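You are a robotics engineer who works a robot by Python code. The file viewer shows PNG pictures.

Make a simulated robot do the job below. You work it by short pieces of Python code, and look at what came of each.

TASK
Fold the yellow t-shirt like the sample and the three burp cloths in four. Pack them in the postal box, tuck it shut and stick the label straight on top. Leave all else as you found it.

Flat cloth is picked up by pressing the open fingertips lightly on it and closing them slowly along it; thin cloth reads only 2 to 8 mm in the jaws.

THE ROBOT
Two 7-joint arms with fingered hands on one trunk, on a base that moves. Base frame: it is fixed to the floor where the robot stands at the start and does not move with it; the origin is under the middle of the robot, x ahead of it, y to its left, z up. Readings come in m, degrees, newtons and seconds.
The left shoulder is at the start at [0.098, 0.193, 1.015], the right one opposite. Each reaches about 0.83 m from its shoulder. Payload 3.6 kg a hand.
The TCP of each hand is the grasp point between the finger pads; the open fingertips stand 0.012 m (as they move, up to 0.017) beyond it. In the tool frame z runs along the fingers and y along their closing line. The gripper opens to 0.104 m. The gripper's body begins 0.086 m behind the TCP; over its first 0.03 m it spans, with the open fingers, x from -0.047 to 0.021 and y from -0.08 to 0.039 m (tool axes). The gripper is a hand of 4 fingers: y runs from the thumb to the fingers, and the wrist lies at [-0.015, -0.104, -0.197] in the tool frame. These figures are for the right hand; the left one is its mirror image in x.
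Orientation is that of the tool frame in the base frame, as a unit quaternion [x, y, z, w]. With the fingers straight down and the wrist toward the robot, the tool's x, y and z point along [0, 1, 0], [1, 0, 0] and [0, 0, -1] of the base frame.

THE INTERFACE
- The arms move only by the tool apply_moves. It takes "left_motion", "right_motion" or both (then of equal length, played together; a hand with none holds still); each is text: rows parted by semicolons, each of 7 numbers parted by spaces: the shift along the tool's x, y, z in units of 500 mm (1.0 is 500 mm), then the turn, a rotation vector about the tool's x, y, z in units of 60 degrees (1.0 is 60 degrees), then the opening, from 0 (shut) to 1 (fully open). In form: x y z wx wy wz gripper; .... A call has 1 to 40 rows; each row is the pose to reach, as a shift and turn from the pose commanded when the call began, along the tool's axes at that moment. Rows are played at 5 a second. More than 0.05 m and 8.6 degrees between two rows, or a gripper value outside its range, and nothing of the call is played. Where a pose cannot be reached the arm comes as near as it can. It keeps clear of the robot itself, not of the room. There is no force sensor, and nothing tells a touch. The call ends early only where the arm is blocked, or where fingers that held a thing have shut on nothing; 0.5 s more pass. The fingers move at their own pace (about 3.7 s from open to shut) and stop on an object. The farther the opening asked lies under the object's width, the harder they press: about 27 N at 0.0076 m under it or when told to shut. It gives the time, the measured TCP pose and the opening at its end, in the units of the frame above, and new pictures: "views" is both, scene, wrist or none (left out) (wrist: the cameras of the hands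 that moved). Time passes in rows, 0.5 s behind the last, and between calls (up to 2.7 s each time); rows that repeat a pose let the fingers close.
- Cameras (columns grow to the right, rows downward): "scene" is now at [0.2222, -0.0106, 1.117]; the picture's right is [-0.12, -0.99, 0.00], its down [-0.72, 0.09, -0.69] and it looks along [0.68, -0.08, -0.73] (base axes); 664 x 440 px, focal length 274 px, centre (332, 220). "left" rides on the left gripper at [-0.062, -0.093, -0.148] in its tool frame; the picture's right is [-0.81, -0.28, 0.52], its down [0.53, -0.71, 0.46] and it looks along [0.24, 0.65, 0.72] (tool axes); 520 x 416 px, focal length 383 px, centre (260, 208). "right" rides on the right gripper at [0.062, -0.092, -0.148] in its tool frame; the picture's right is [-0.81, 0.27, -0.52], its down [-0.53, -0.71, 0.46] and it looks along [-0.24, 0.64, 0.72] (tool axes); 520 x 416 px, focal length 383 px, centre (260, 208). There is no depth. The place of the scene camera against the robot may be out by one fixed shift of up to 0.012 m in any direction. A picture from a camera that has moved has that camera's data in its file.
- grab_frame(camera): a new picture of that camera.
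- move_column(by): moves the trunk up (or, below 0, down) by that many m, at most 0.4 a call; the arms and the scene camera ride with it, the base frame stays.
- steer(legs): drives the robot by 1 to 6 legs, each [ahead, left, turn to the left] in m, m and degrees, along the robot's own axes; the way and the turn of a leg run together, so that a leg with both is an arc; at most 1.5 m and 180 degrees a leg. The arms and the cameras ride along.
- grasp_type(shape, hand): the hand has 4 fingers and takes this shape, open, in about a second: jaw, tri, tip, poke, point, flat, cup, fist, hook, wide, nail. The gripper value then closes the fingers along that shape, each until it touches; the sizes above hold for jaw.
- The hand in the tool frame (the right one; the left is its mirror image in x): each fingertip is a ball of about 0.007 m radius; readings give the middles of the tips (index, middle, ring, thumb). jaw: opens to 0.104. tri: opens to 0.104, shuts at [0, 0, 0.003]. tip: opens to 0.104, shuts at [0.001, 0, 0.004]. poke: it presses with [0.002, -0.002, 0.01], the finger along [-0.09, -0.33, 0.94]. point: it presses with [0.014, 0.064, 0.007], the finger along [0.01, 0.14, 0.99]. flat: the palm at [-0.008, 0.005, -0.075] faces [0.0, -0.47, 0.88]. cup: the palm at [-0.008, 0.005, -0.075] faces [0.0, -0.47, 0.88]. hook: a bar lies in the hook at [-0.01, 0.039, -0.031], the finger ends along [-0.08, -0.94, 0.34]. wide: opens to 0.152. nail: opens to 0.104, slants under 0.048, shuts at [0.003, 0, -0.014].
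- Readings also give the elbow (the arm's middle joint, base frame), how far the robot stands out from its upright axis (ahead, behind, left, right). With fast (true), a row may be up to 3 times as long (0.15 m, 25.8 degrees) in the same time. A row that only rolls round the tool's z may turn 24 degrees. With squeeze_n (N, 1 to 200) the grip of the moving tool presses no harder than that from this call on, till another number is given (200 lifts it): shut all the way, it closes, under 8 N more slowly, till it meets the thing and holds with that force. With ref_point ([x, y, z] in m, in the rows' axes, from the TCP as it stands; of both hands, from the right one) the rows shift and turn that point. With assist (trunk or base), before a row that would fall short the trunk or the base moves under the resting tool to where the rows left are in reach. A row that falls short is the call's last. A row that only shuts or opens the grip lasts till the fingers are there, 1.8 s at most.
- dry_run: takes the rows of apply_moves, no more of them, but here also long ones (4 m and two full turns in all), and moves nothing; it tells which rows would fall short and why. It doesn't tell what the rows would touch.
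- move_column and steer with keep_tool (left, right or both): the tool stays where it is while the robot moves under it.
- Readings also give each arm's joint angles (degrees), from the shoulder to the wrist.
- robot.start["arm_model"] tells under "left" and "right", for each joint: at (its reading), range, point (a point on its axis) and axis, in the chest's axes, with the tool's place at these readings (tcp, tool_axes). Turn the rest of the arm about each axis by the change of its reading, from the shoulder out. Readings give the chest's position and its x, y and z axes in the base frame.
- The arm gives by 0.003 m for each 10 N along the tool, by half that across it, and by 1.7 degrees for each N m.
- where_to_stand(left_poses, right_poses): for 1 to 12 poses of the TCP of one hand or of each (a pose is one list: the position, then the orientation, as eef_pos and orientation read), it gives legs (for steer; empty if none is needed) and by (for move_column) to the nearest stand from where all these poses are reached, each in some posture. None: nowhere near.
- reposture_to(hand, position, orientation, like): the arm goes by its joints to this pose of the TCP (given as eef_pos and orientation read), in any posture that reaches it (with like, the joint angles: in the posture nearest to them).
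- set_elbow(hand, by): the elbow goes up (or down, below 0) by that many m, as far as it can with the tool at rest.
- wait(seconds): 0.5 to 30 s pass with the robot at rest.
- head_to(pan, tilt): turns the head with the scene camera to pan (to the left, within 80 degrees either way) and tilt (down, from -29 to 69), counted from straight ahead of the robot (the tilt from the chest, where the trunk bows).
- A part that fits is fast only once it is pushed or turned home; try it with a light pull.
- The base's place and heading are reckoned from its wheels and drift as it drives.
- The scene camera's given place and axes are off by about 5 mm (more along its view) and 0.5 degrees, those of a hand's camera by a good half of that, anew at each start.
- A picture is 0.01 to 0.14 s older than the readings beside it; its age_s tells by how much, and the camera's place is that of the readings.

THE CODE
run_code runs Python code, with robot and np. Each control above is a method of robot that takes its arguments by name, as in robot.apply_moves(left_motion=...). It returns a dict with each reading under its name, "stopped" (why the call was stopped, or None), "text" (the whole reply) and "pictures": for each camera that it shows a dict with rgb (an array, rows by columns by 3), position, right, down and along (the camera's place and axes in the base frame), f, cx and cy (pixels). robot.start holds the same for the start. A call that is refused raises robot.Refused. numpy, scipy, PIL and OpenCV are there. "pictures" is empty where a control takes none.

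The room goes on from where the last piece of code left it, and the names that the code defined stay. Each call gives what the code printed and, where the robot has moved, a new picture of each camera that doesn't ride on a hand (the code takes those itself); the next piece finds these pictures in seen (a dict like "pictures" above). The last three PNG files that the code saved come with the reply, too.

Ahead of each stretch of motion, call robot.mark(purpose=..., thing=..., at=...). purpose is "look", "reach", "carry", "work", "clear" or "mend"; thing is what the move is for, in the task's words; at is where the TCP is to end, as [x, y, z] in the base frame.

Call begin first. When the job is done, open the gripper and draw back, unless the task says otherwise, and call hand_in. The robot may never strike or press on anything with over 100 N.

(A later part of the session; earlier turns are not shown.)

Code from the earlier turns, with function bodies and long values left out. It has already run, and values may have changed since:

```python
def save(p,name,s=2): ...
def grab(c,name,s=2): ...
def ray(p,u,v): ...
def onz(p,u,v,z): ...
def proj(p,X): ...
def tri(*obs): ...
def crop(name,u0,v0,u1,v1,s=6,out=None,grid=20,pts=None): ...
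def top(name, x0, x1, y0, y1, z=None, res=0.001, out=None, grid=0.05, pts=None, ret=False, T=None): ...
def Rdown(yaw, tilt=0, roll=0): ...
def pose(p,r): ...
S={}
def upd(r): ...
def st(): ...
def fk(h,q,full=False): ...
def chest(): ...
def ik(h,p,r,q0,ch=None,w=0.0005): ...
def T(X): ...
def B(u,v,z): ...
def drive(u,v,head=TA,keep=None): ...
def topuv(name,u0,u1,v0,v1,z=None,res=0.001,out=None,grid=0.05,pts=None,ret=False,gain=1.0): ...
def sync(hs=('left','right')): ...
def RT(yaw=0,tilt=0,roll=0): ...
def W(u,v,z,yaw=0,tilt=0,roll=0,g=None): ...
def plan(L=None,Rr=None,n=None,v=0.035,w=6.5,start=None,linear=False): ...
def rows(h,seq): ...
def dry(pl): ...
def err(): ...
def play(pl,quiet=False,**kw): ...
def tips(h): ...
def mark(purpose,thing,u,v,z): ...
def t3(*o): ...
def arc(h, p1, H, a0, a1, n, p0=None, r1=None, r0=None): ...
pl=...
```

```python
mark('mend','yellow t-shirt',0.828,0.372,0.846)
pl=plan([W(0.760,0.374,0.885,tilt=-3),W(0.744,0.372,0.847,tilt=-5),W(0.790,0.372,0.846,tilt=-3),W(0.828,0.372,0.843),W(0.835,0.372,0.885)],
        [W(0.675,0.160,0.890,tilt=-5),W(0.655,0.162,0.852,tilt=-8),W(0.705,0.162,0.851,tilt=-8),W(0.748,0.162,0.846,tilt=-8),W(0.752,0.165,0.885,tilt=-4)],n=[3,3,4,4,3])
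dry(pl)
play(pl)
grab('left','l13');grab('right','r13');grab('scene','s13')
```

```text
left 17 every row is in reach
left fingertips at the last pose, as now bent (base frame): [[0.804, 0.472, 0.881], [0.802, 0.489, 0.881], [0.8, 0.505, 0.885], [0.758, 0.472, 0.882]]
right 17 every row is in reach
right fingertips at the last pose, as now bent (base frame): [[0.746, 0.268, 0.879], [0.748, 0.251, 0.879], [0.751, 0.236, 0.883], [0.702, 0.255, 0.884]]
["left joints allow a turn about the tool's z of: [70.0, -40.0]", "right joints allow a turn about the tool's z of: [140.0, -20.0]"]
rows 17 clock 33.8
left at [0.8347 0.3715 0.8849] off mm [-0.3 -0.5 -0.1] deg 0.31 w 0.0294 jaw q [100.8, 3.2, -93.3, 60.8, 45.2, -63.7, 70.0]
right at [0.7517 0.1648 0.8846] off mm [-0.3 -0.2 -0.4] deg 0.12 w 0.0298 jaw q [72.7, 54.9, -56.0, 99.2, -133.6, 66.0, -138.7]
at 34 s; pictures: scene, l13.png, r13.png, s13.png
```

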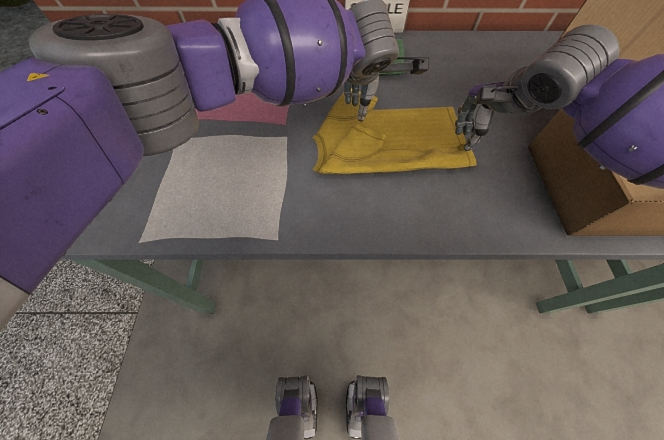

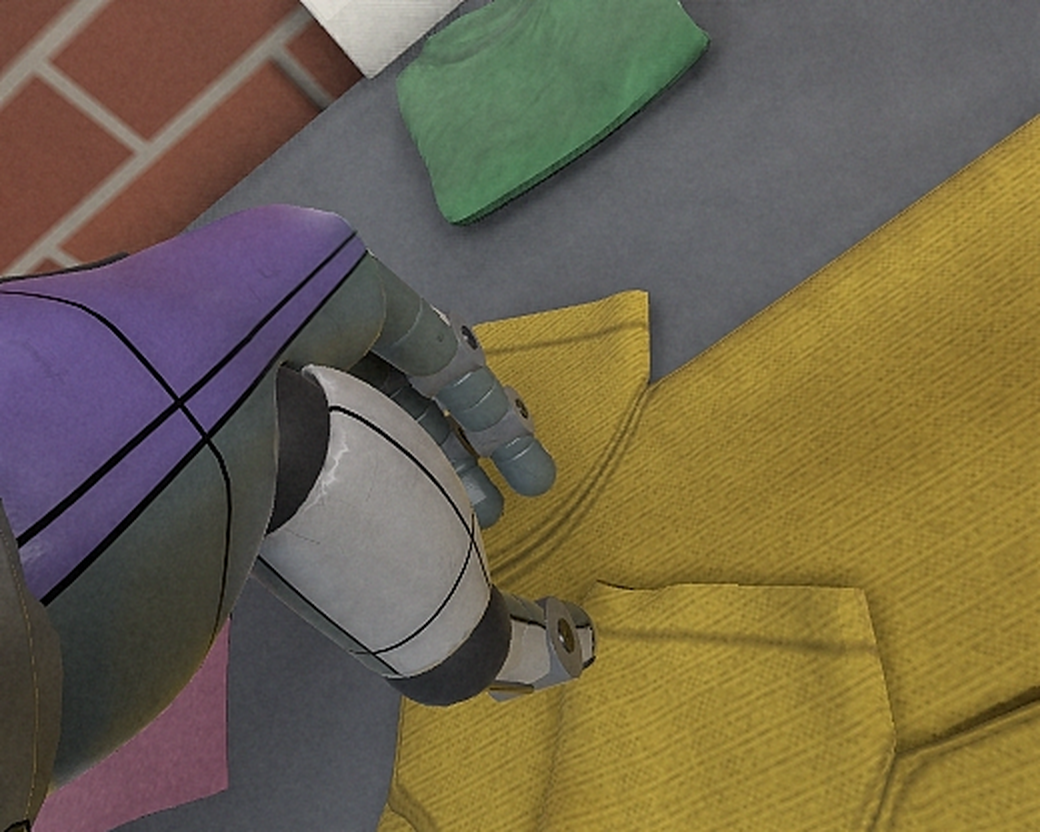

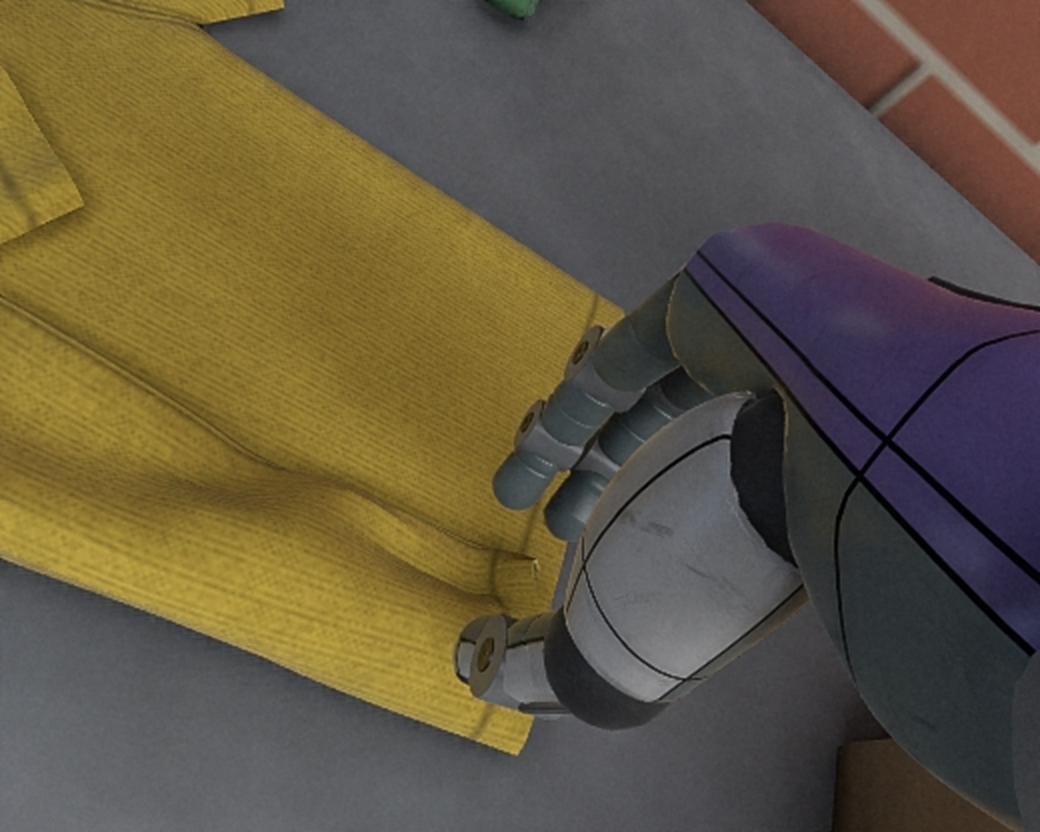

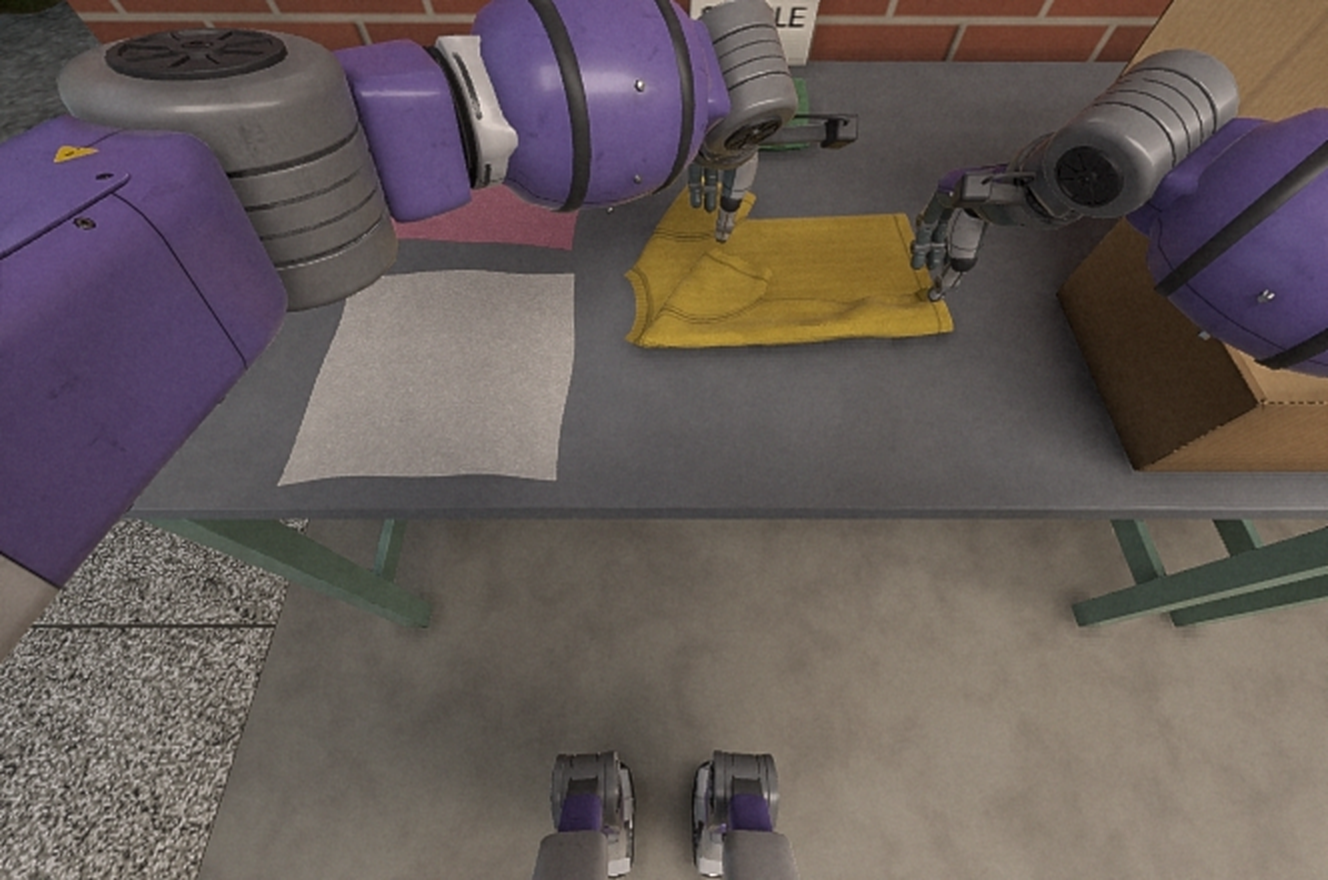

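```python
topuv('s13',0.66,1.02,0.08,0.52,z=0.829,res=0.0004,grid=0.02,gain=1.3)
print('tip',t3(('s5',544,334),('left2',198.5,121.5)))
print('corner2',t3(('s5',539,376),('left0',119,45),('s6',551.5,50)))
print('TL',t3(('s5',622.5,307.5),('left2',248.5,23.5),('s2',571.5,142.5)))
print('box BL top',t3(('s6',569,101),('left2',322,145),('left0',251,44)))
print('box FL top',t3(('s6',630,202),('left2',418,252),('left0',359.5,152)))
print('box FL bot',t3(('s6',568,235),('left0',400.5,225),('left2',436,288)))
print('box BL bot',T(onz('s6',529,147.5,0.824)),T(onz('s6',568,235,0.824)))
for h in('left','right'):
    p,Rt,pts=fk(h,S[h+'_joint angles'],True); c,C=chest(); print(T(np.array([c+C@x for x in pts])))
```

```text
tip (array([0.7925, 0.0824, 1.1181]), [0.0051, 0.0051])
corner2 (array([0.7924, 0.0818, 1.0402]), [0.0051, 0.0039, 0.0018])
TL (array([ 0.7881, -0.0319,  1.1672]), [0.0053, 0.0026, 0.0027])
box BL top (array([ 0.7944, -0.023 ,  0.9412]), [0.0004, 0.0007, 0.0007])
box FL top (array([ 0.5674, -0.0209,  0.9438]), [0.0019, 0.0015, 0.0007])
box FL bot (array([ 0.5667, -0.0185,  0.8224]), [0.0004, 0.0006, 0.0009])
box BL bot [ 0.7849 -0.0172  0.824 ] [ 0.5656 -0.0171  0.824 ]
[[0.256  0.5573 1.2114]
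 [0.256  0.6253 1.2114]
 [0.347  0.6304 1.1898]
 [0.5602 0.6134 1.1371]
 [0.6313 0.5513 1.1163]
 [0.731  0.3861 1.0824]
 [0.764  0.3862 1.0384]]
[[ 0.2557  0.3081  1.2114]
 [ 0.2557  0.2401  1.2114]
 [ 0.2959  0.1634  1.1757]
 [ 0.4155 -0.0014  1.0916]
 [ 0.5055  0.0326  1.0834]
 [ 0.662   0.1503  1.0894]
 [ 0.692   0.15    1.0433]]
at 34 s; pictures: s13_t.png
```

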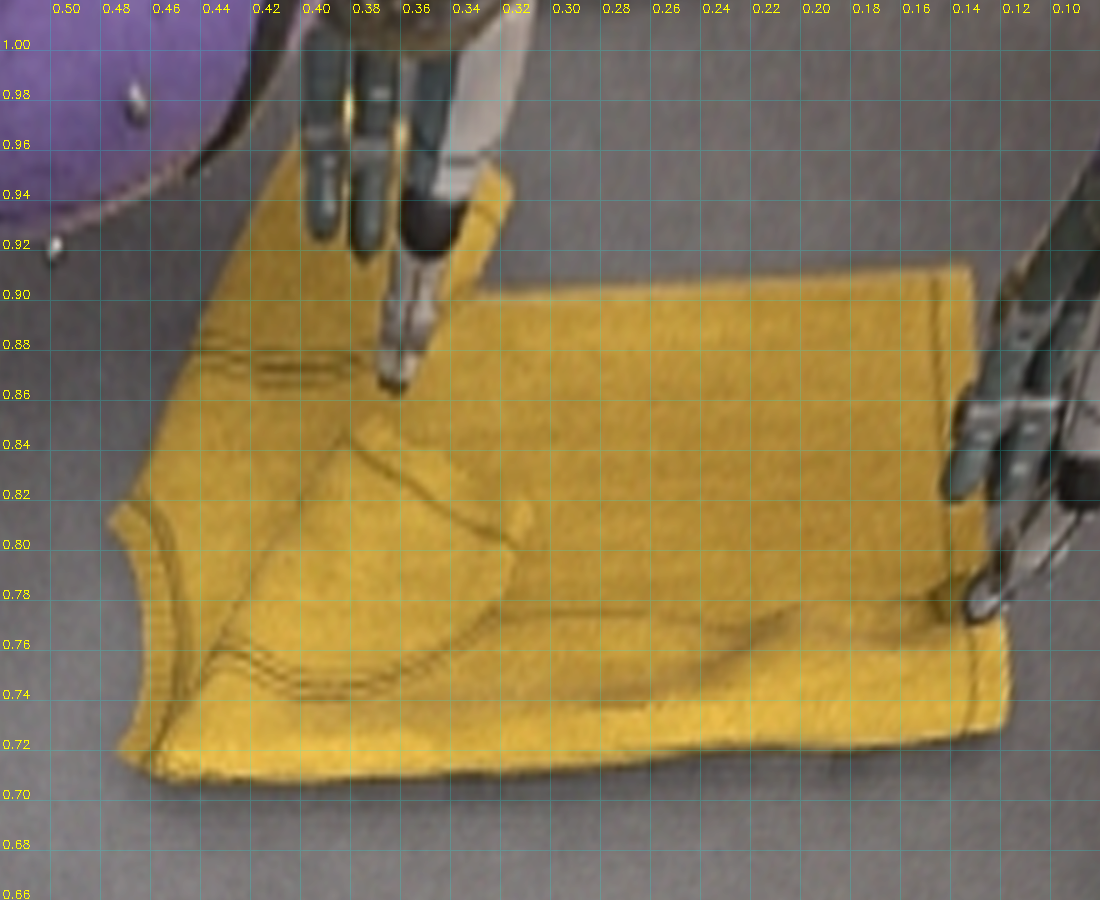

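```python
mark('reach','yellow t-shirt',0.952,0.378,0.872)
pl=plan([W(0.832,0.378,0.872,g=0.029)],[W(0.770,0.170,0.872,yaw=-18,g=0.026)],n=[4])
play(pl)
for h in('right',):
    p,Rt,pts=fk(h,S[h+'_joint angles'],True); c,C=chest(); print(T(np.array([c+C@x for x in pts])))
r=drive(0.3185,0.4326,7.4); sync(); err()
grab('left','l14');grab('right','r14');grab('scene','s14')
```

```text
["left joints allow a turn about the tool's z of: [70.0, -40.0]", "right joints allow a turn about the tool's z of: [120.0, -40.0]"]
rows 4 clock 35.2
left at [0.8317 0.3778 0.8726] off mm [-0.3 -0.2  0.6] deg 0.27 w 0.0293 jaw q [99.6, 4.3, -93.7, 61.9, 43.9, -63.0, 70.8]
right at [0.7697 0.1702 0.8717] off mm [-0.3  0.2 -0.3] deg 0.19 w 0.0266 jaw q [71.0, 48.9, -56.4, 98.3, -149.2, 73.6, -117.4]
[[0.2558 0.3082 1.2114]
 [0.2557 0.2402 1.2114]
 [0.3005 0.1696 1.1693]
 [0.4294 0.0209 1.0703]
 [0.5167 0.0614 1.0609]
 [0.6653 0.1886 1.0685]
 [0.6969 0.1782 1.0246]]
base [0.3159 0.4315] 7.3 None
left at [0.9523 0.3765 0.8717] off mm [0. 0. 0.] deg 0.0 w 0.0293 jaw q [99.5, 4.3, -93.7, 61.7, 43.9, -62.9, 70.8]
right at [0.8897 0.1686 0.8715] off mm [0. 0. 0.] deg 0.0 w 0.0266 jaw q [71.1, 49.0, -56.3, 98.3, -149.1, 73.6, -117.5]
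at 37 s; pictures: scene, l14.png, r14.png, s14.png
```

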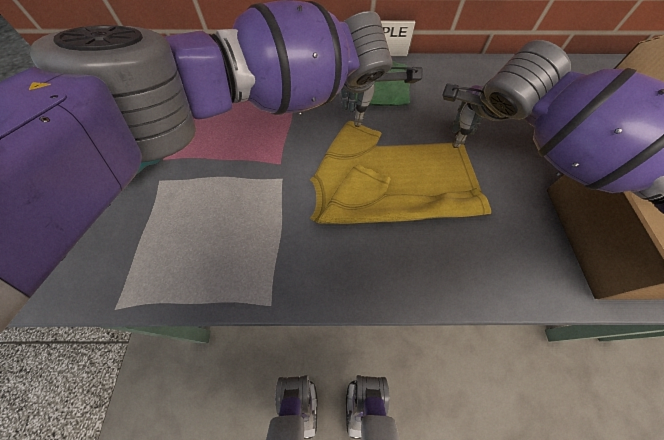

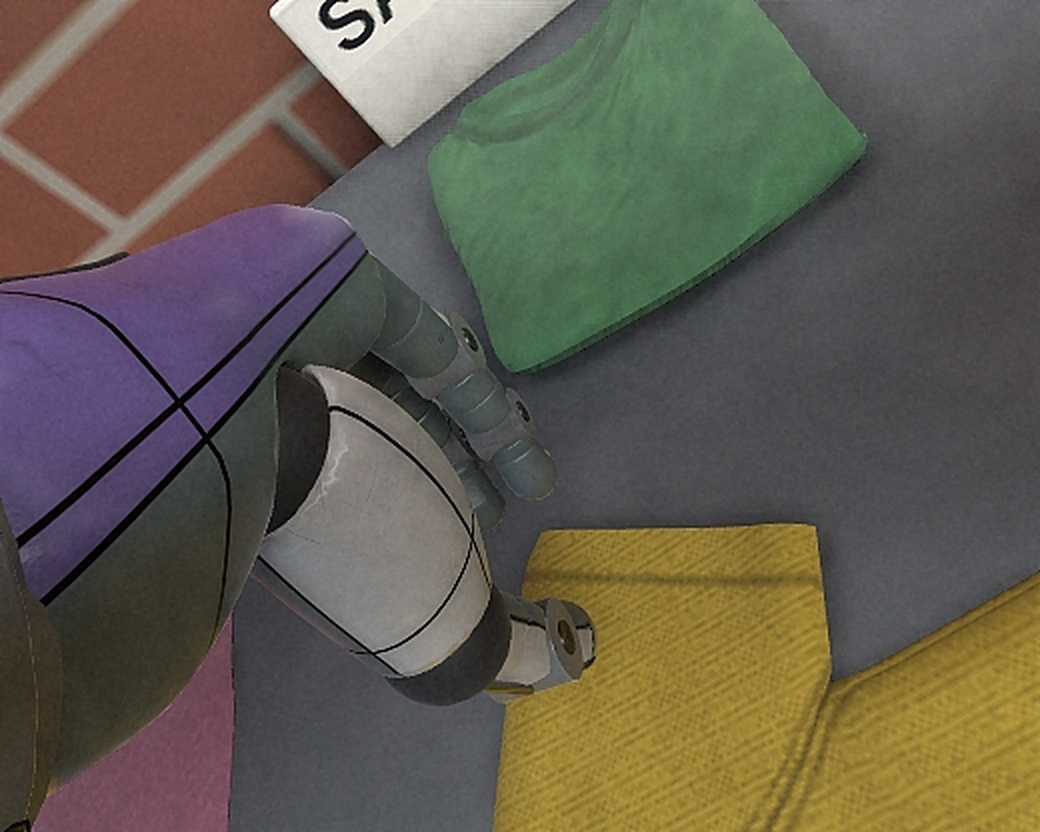

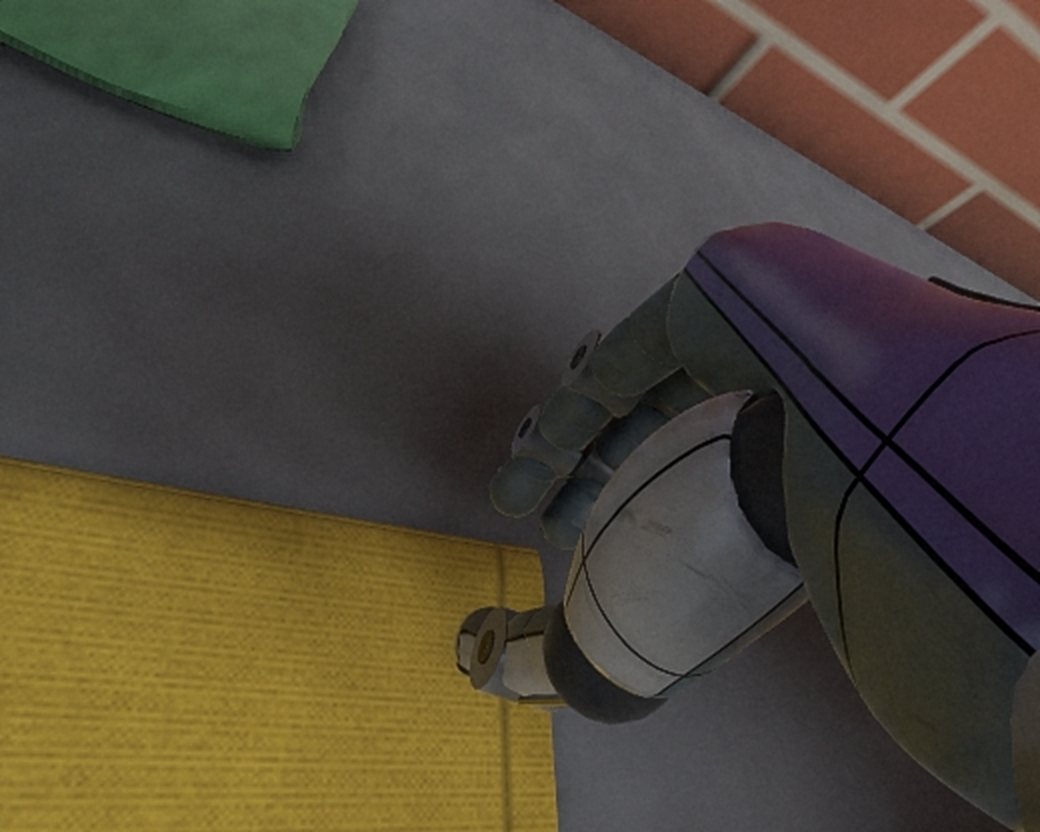

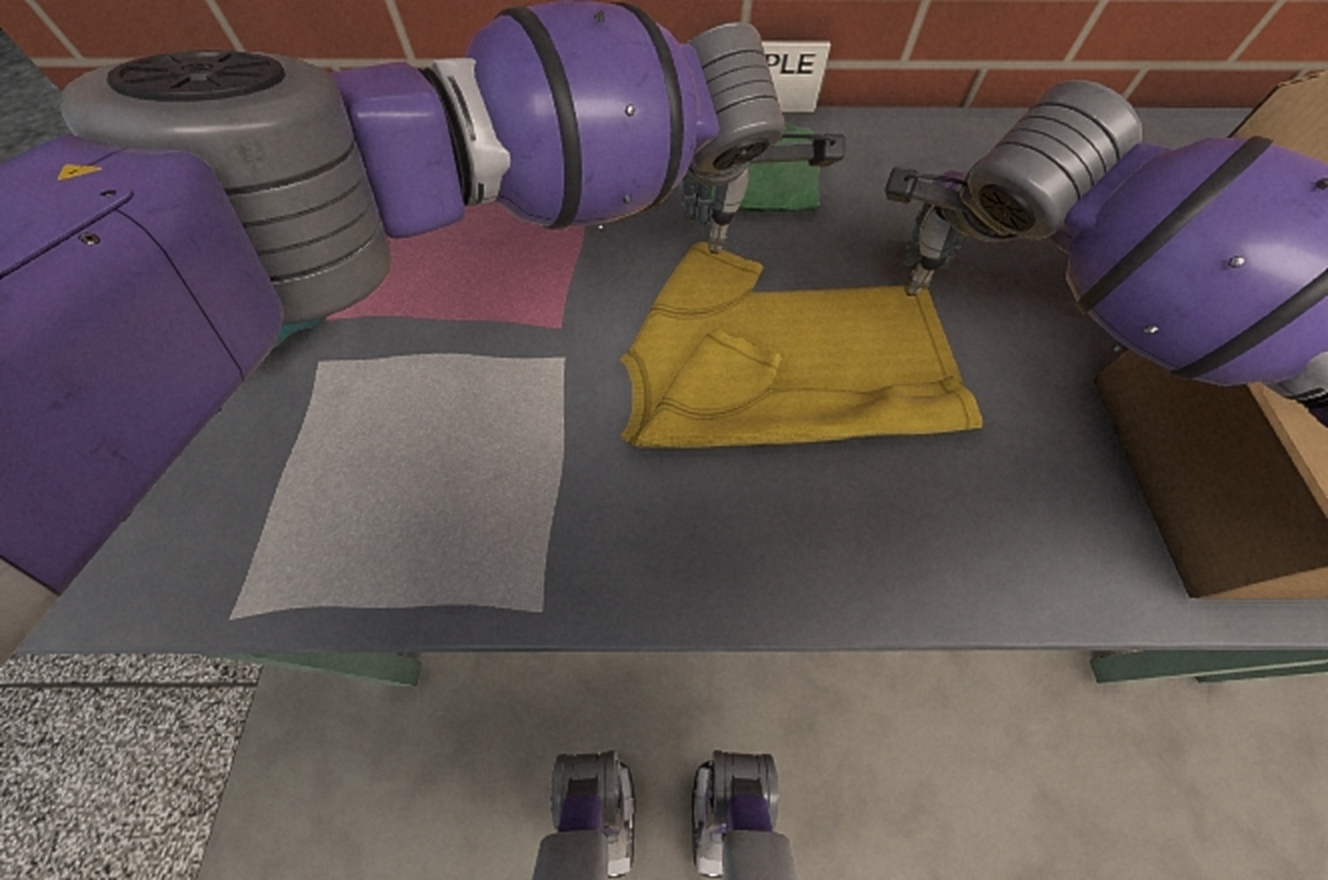

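```python
print('tip',T(onz('l14',271,266,0.828)),'low',T(onz('l14',408,262,0.828)),'pit',T(onz('l14',416,341,0.828)))
print('hem',T(onz('r14',269,275,0.828)),T(onz('r14',0,229,0.828)))
print(tips('left'));print(tips('right'))
print('sample',t3(('l14',256,186),('l13',228,111)),t3(('l14',433,73),('r14',147,74),('l13',354,21)))
topuv('s14',0.66,1.02,0.08,0.52,z=0.829,res=0.0004,grid=0.02,gain=1.3)
topuv('l14',1.0,1.26,0.17,0.43,z=0.838,res=0.0004,grid=0.02,gain=1.4)
```

```text
tip [0.9845 0.386  0.828 ] low [0.9435 0.3155 0.828 ] pit [0.9085 0.3319 0.828 ]
hem [0.9156 0.134  0.828 ] [0.905  0.2796 0.828 ]
[[0.973  0.3714 0.868 ]
 [0.9746 0.3875 0.867 ]
 [0.9742 0.4035 0.8721]
 [0.9294 0.3755 0.8689]]
[[0.9107 0.1685 0.8676]
 [0.9057 0.1511 0.8676]
 [0.9015 0.1368 0.8715]
 [0.8696 0.1757 0.8686]]
sample (array([1.047 , 0.3735, 0.8302]), [0.0011, 0.0011]) (array([1.0517, 0.2356, 0.8209]), [0.001, 0.0012, 0.0013])
at 37 s; pictures: s14_t.png, l14_t.png
```

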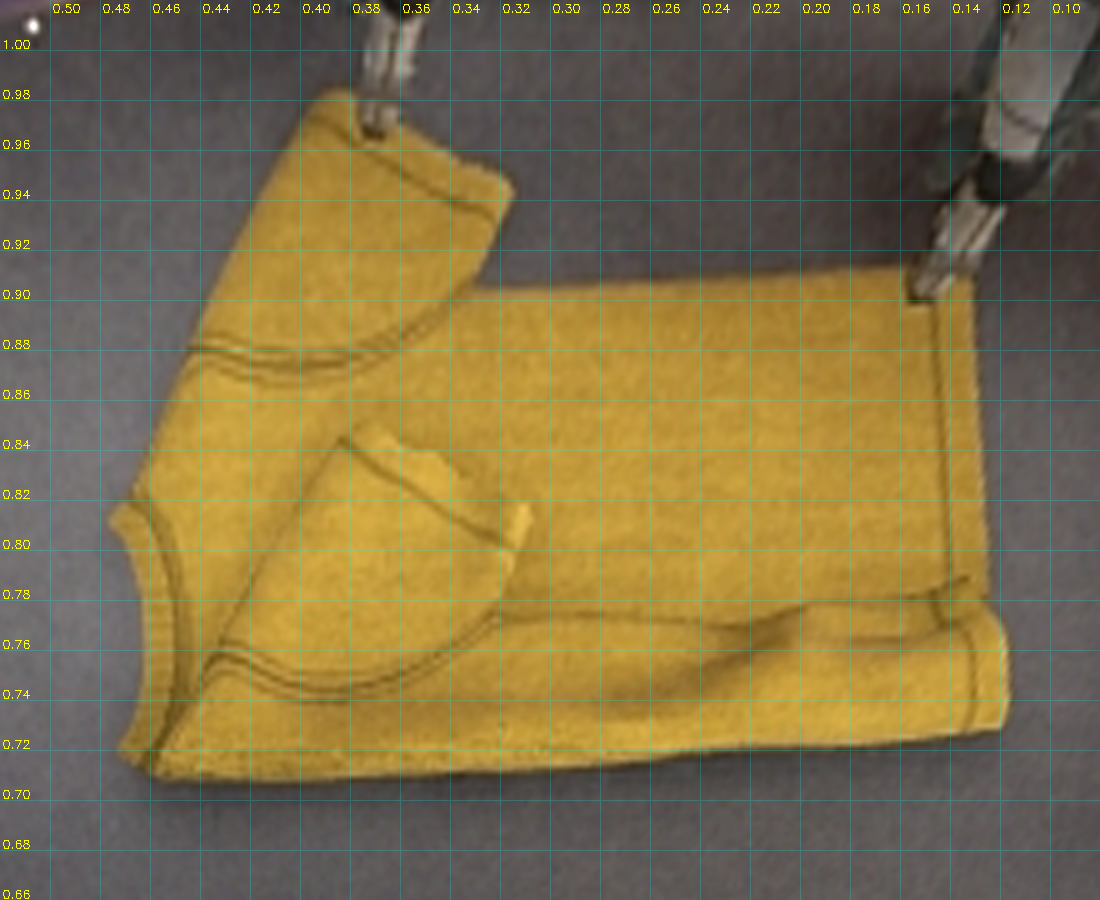

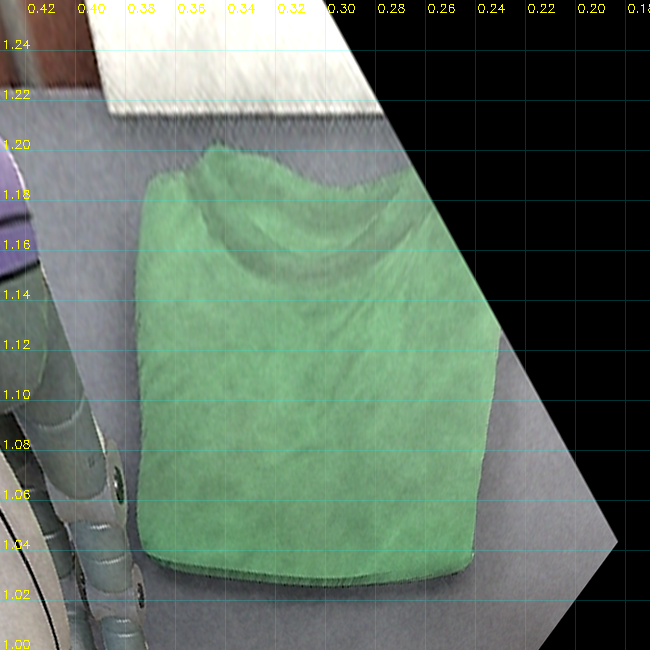

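```python
mark('reach','yellow t-shirt',0.941,0.378,0.8325)
pl=plan([W(0.953,0.378,0.842),W(0.953,0.378,0.8325)],[W(0.889,0.166,0.842,yaw=-18),W(0.889,0.166,0.8325,yaw=-18)],n=[3,2])
play(pl)
pl=plan([W(0.940,0.378,0.8325,g=0.005),W(0.939,0.378,0.8325,g=0.0)],[W(0.878,0.1695,0.8325,yaw=-18,g=0.005),W(0.877,0.170,0.8325,yaw=-18,g=0.0)],n=[7,1],linear=True)
play(pl)
grab('left','l15');grab('right','r15')
```

```text
["left joints allow a turn about the tool's z of: [40.0, -40.0]", "right joints allow a turn about the tool's z of: [110.0, -40.0]"]
rows 5 clock 38.1
left at [0.9525 0.3776 0.8339] off mm [-0.5 -0.4  1.4] deg 0.2 w 0.0293 jaw q [95.5, 2.4, -94.3, 56.4, 41.1, -58.6, 70.7]
right at [0.8888 0.1664 0.8337] off mm [-0.2  0.4  1.2] deg 0.19 w 0.0266 jaw q [68.1, 47.7, -57.9, 94.4, -152.2, 68.5, -116.3]
["left joints allow a turn about the tool's z of: [40.0, -40.0]", "right joints allow a turn about the tool's z of: [120.0, -40.0]"]
rows 8 clock 40.1
left at [0.9382 0.378  0.8329] off mm [-0.8  0.   0.4] deg 0.31 w 0.0029 jaw q [95.2, 4.6, -94.6, 62.0, 39.3, -61.0, 73.7]
right at [0.877  0.1699 0.8328] off mm [ 0.  -0.1  0.3] deg 0.19 w 0.0032 jaw q [66.9, 48.8, -58.0, 97.5, -153.0, 69.6, -114.5]
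at 41 s; pictures: scene, l15.png, r15.png
```

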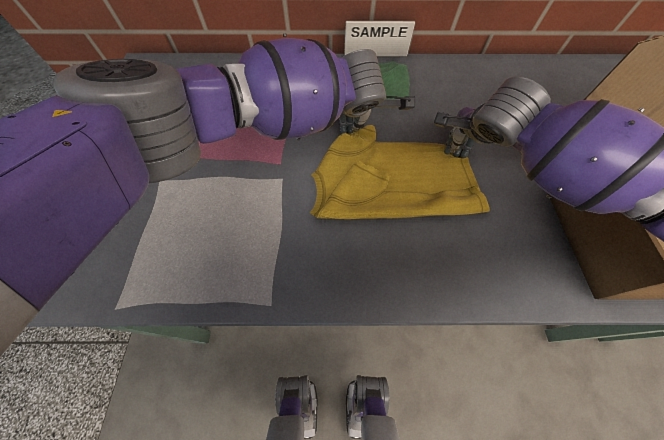

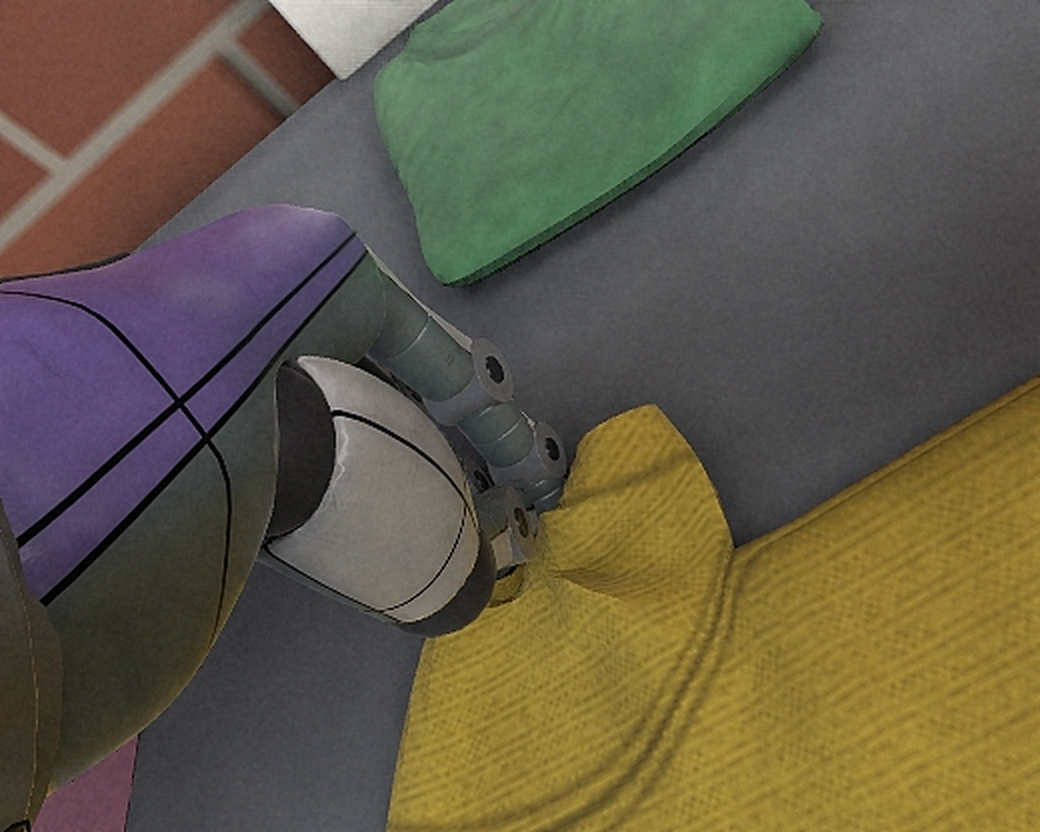

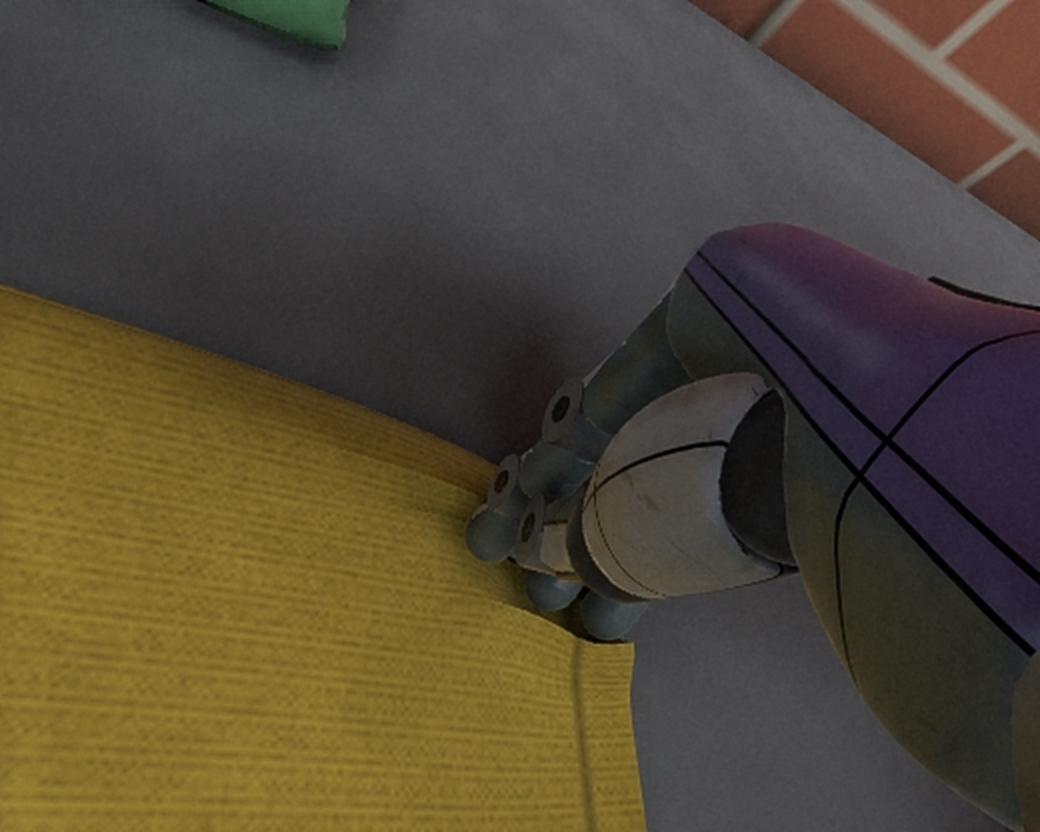

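```python
for h in('left','right'): print(S[h+'_fingertips']); print(tips(h))
grab('scene','s15',0)
crop('r15',200,190,360,350,6)
crop('l15',200,180,380,330,6)
topuv('s15',0.66,1.02,0.08,0.52,z=0.829,res=0.0004,grid=0.02,gain=1.3)
```

```text
[[-0.0079, 0.0065, 0.0033], [0.0106, 0.0054, 0.0015], [0.0269, 0.0038, -0.0003], [0.0012, 0.008, -0.0044]]
[[0.9447 0.3701 0.8296]
 [0.9437 0.3886 0.8314]
 [0.9421 0.4049 0.8332]
 [0.9463 0.3792 0.8373]]
[[0.0095, 0.0001, 0.0001], [-0.0104, 0.0044, 0.0008], [-0.0273, 0.0036, -0.0001], [0.0008, 0.0112, -0.006]]
[[0.88   0.179  0.8327]
 [0.878  0.1587 0.832 ]
 [0.8721 0.1429 0.8329]
 [0.8879 0.1673 0.8388]]
at 41 s; pictures: r15_c.png, l15_c.png, s15_t.png
```

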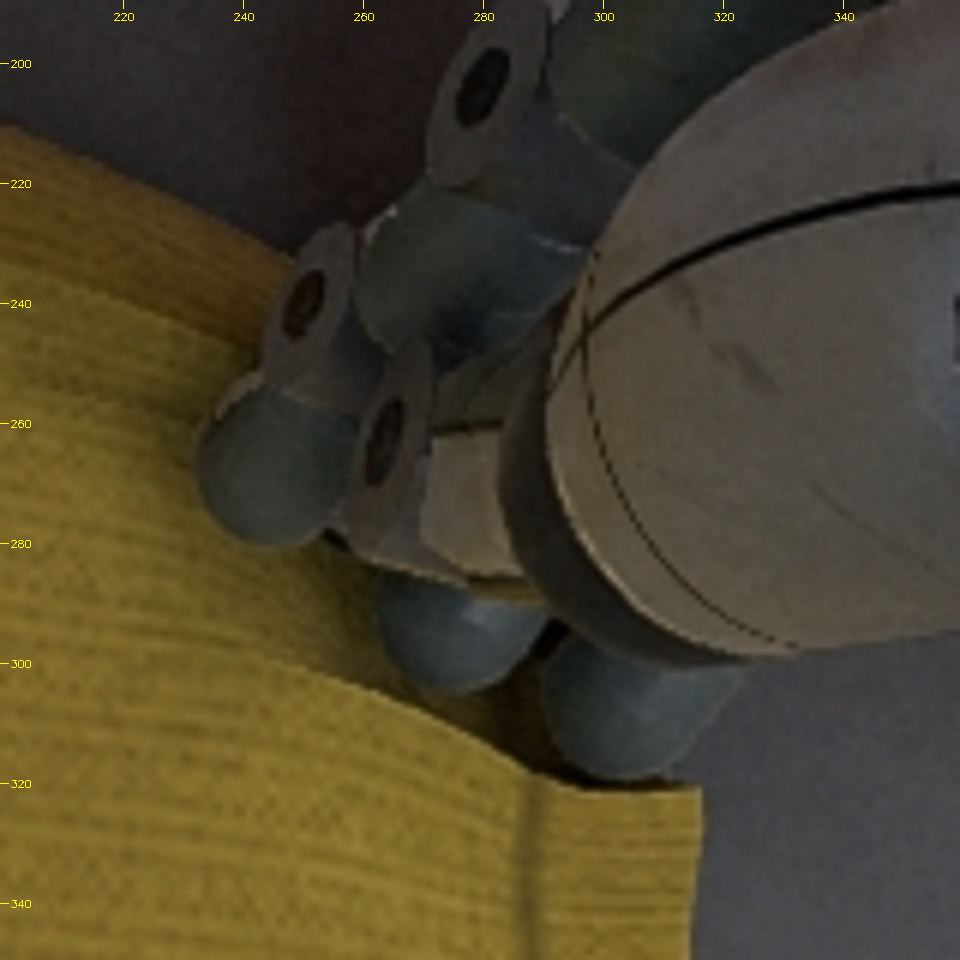

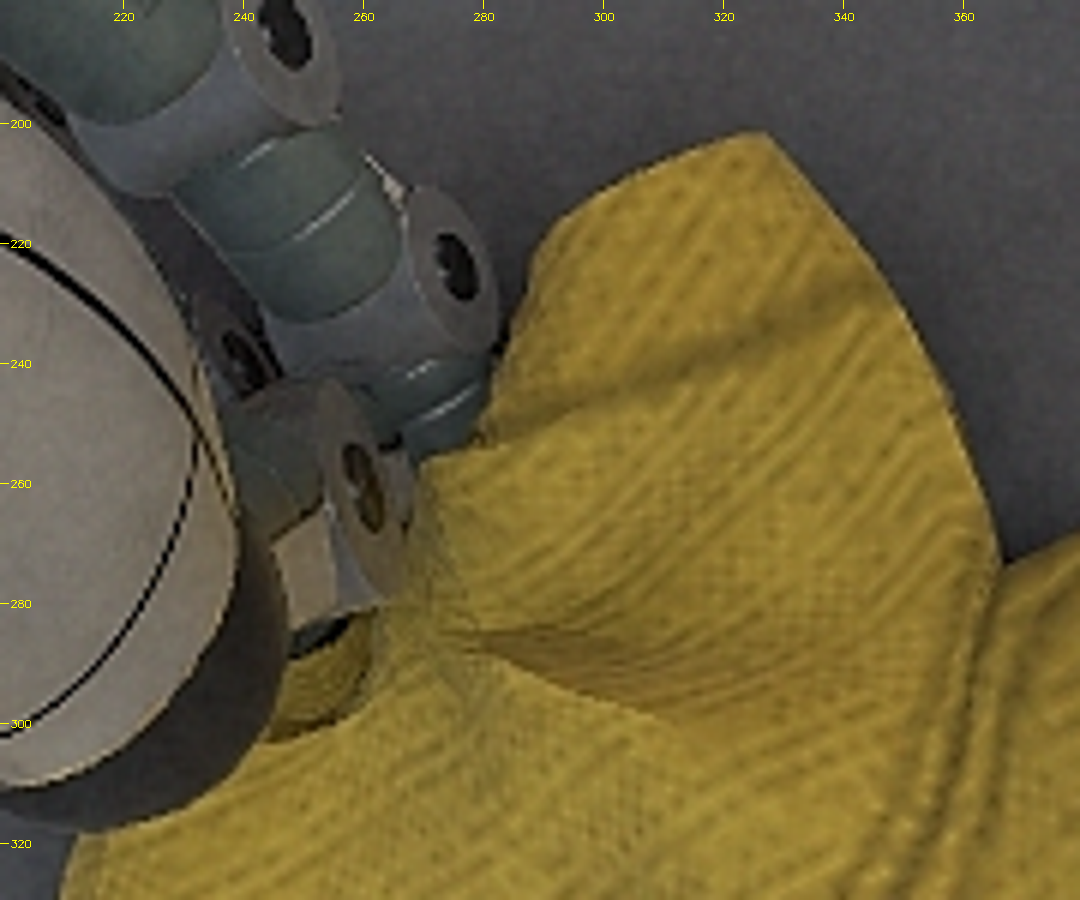

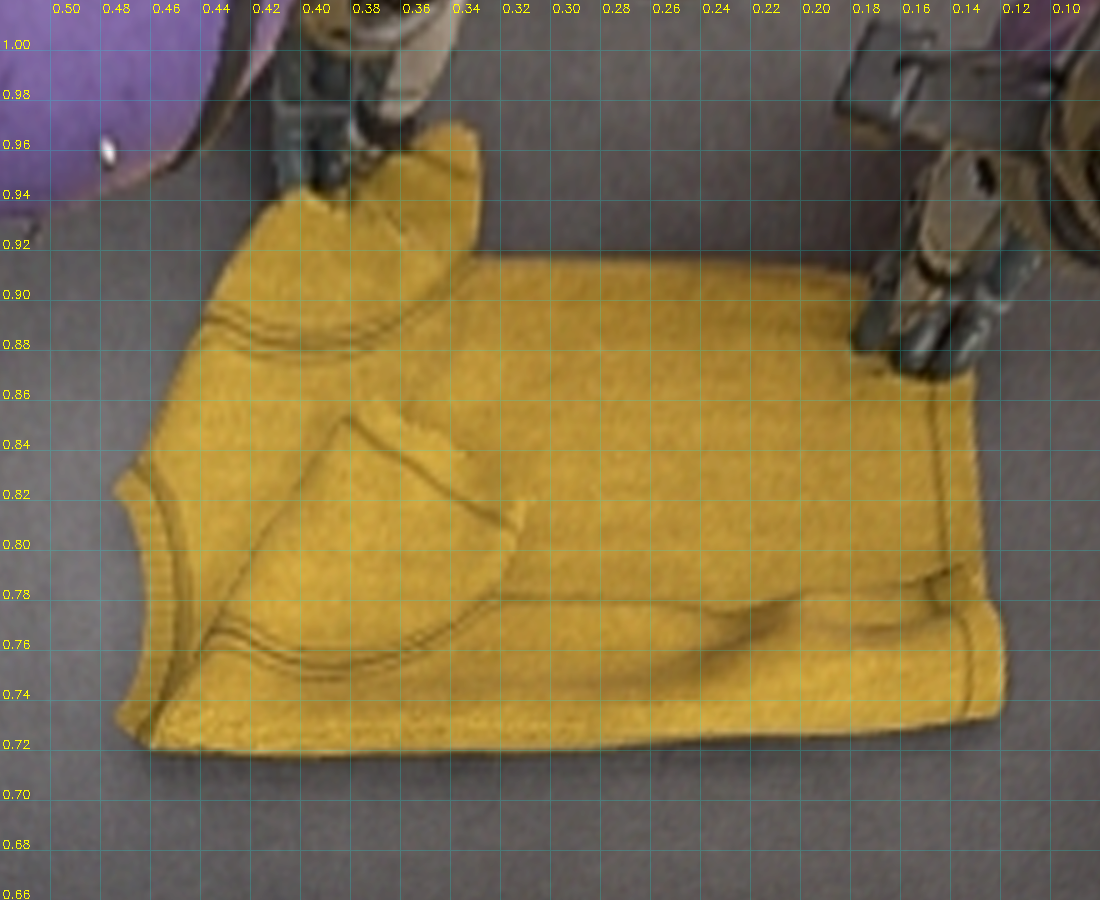

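```python
mark('work','yellow t-shirt',0.936,0.378,0.852)
pl=plan([W(0.936,0.378,0.852)],[W(0.874,0.170,0.850,yaw=-18)],n=[3])
play(pl)
for h in('left','right'): print(S[h+'_fingertips'])
grab('left','l16');grab('right','r16');grab('scene','s16')
```

```text
["left joints allow a turn about the tool's z of: [80.0, -50.0]", "right joints allow a turn about the tool's z of: [130.0, -40.0]"]
rows 3 clock 42.5
left at [0.9357 0.3784 0.8523] off mm [-0.3  0.4  0.3] deg 0.31 w 0.0 jaw q [97.7, 5.9, -95.0, 65.8, 41.1, -63.3, 74.6]
right at [0.8737 0.1701 0.851 ] off mm [-0.3  0.1  1. ] deg 0.19 w 0.0 jaw q [68.0, 50.1, -57.3, 100.4, -151.5, 72.1, -114.7]
[[-0.0076, 0.0068, 0.0039], [0.0139, 0.0044, 0.0023], [0.0278, -0.0001, 0.0011], [0.0016, 0.0098, -0.0049]]
[[0.0074, 0.0035, 0.0043], [-0.0122, 0.0002, 0.0043], [-0.0269, 0.0012, 0.0015], [-0.0023, 0.0097, -0.0012]]
at 44 s; pictures: scene, l16.png, r16.png, s16.png
```

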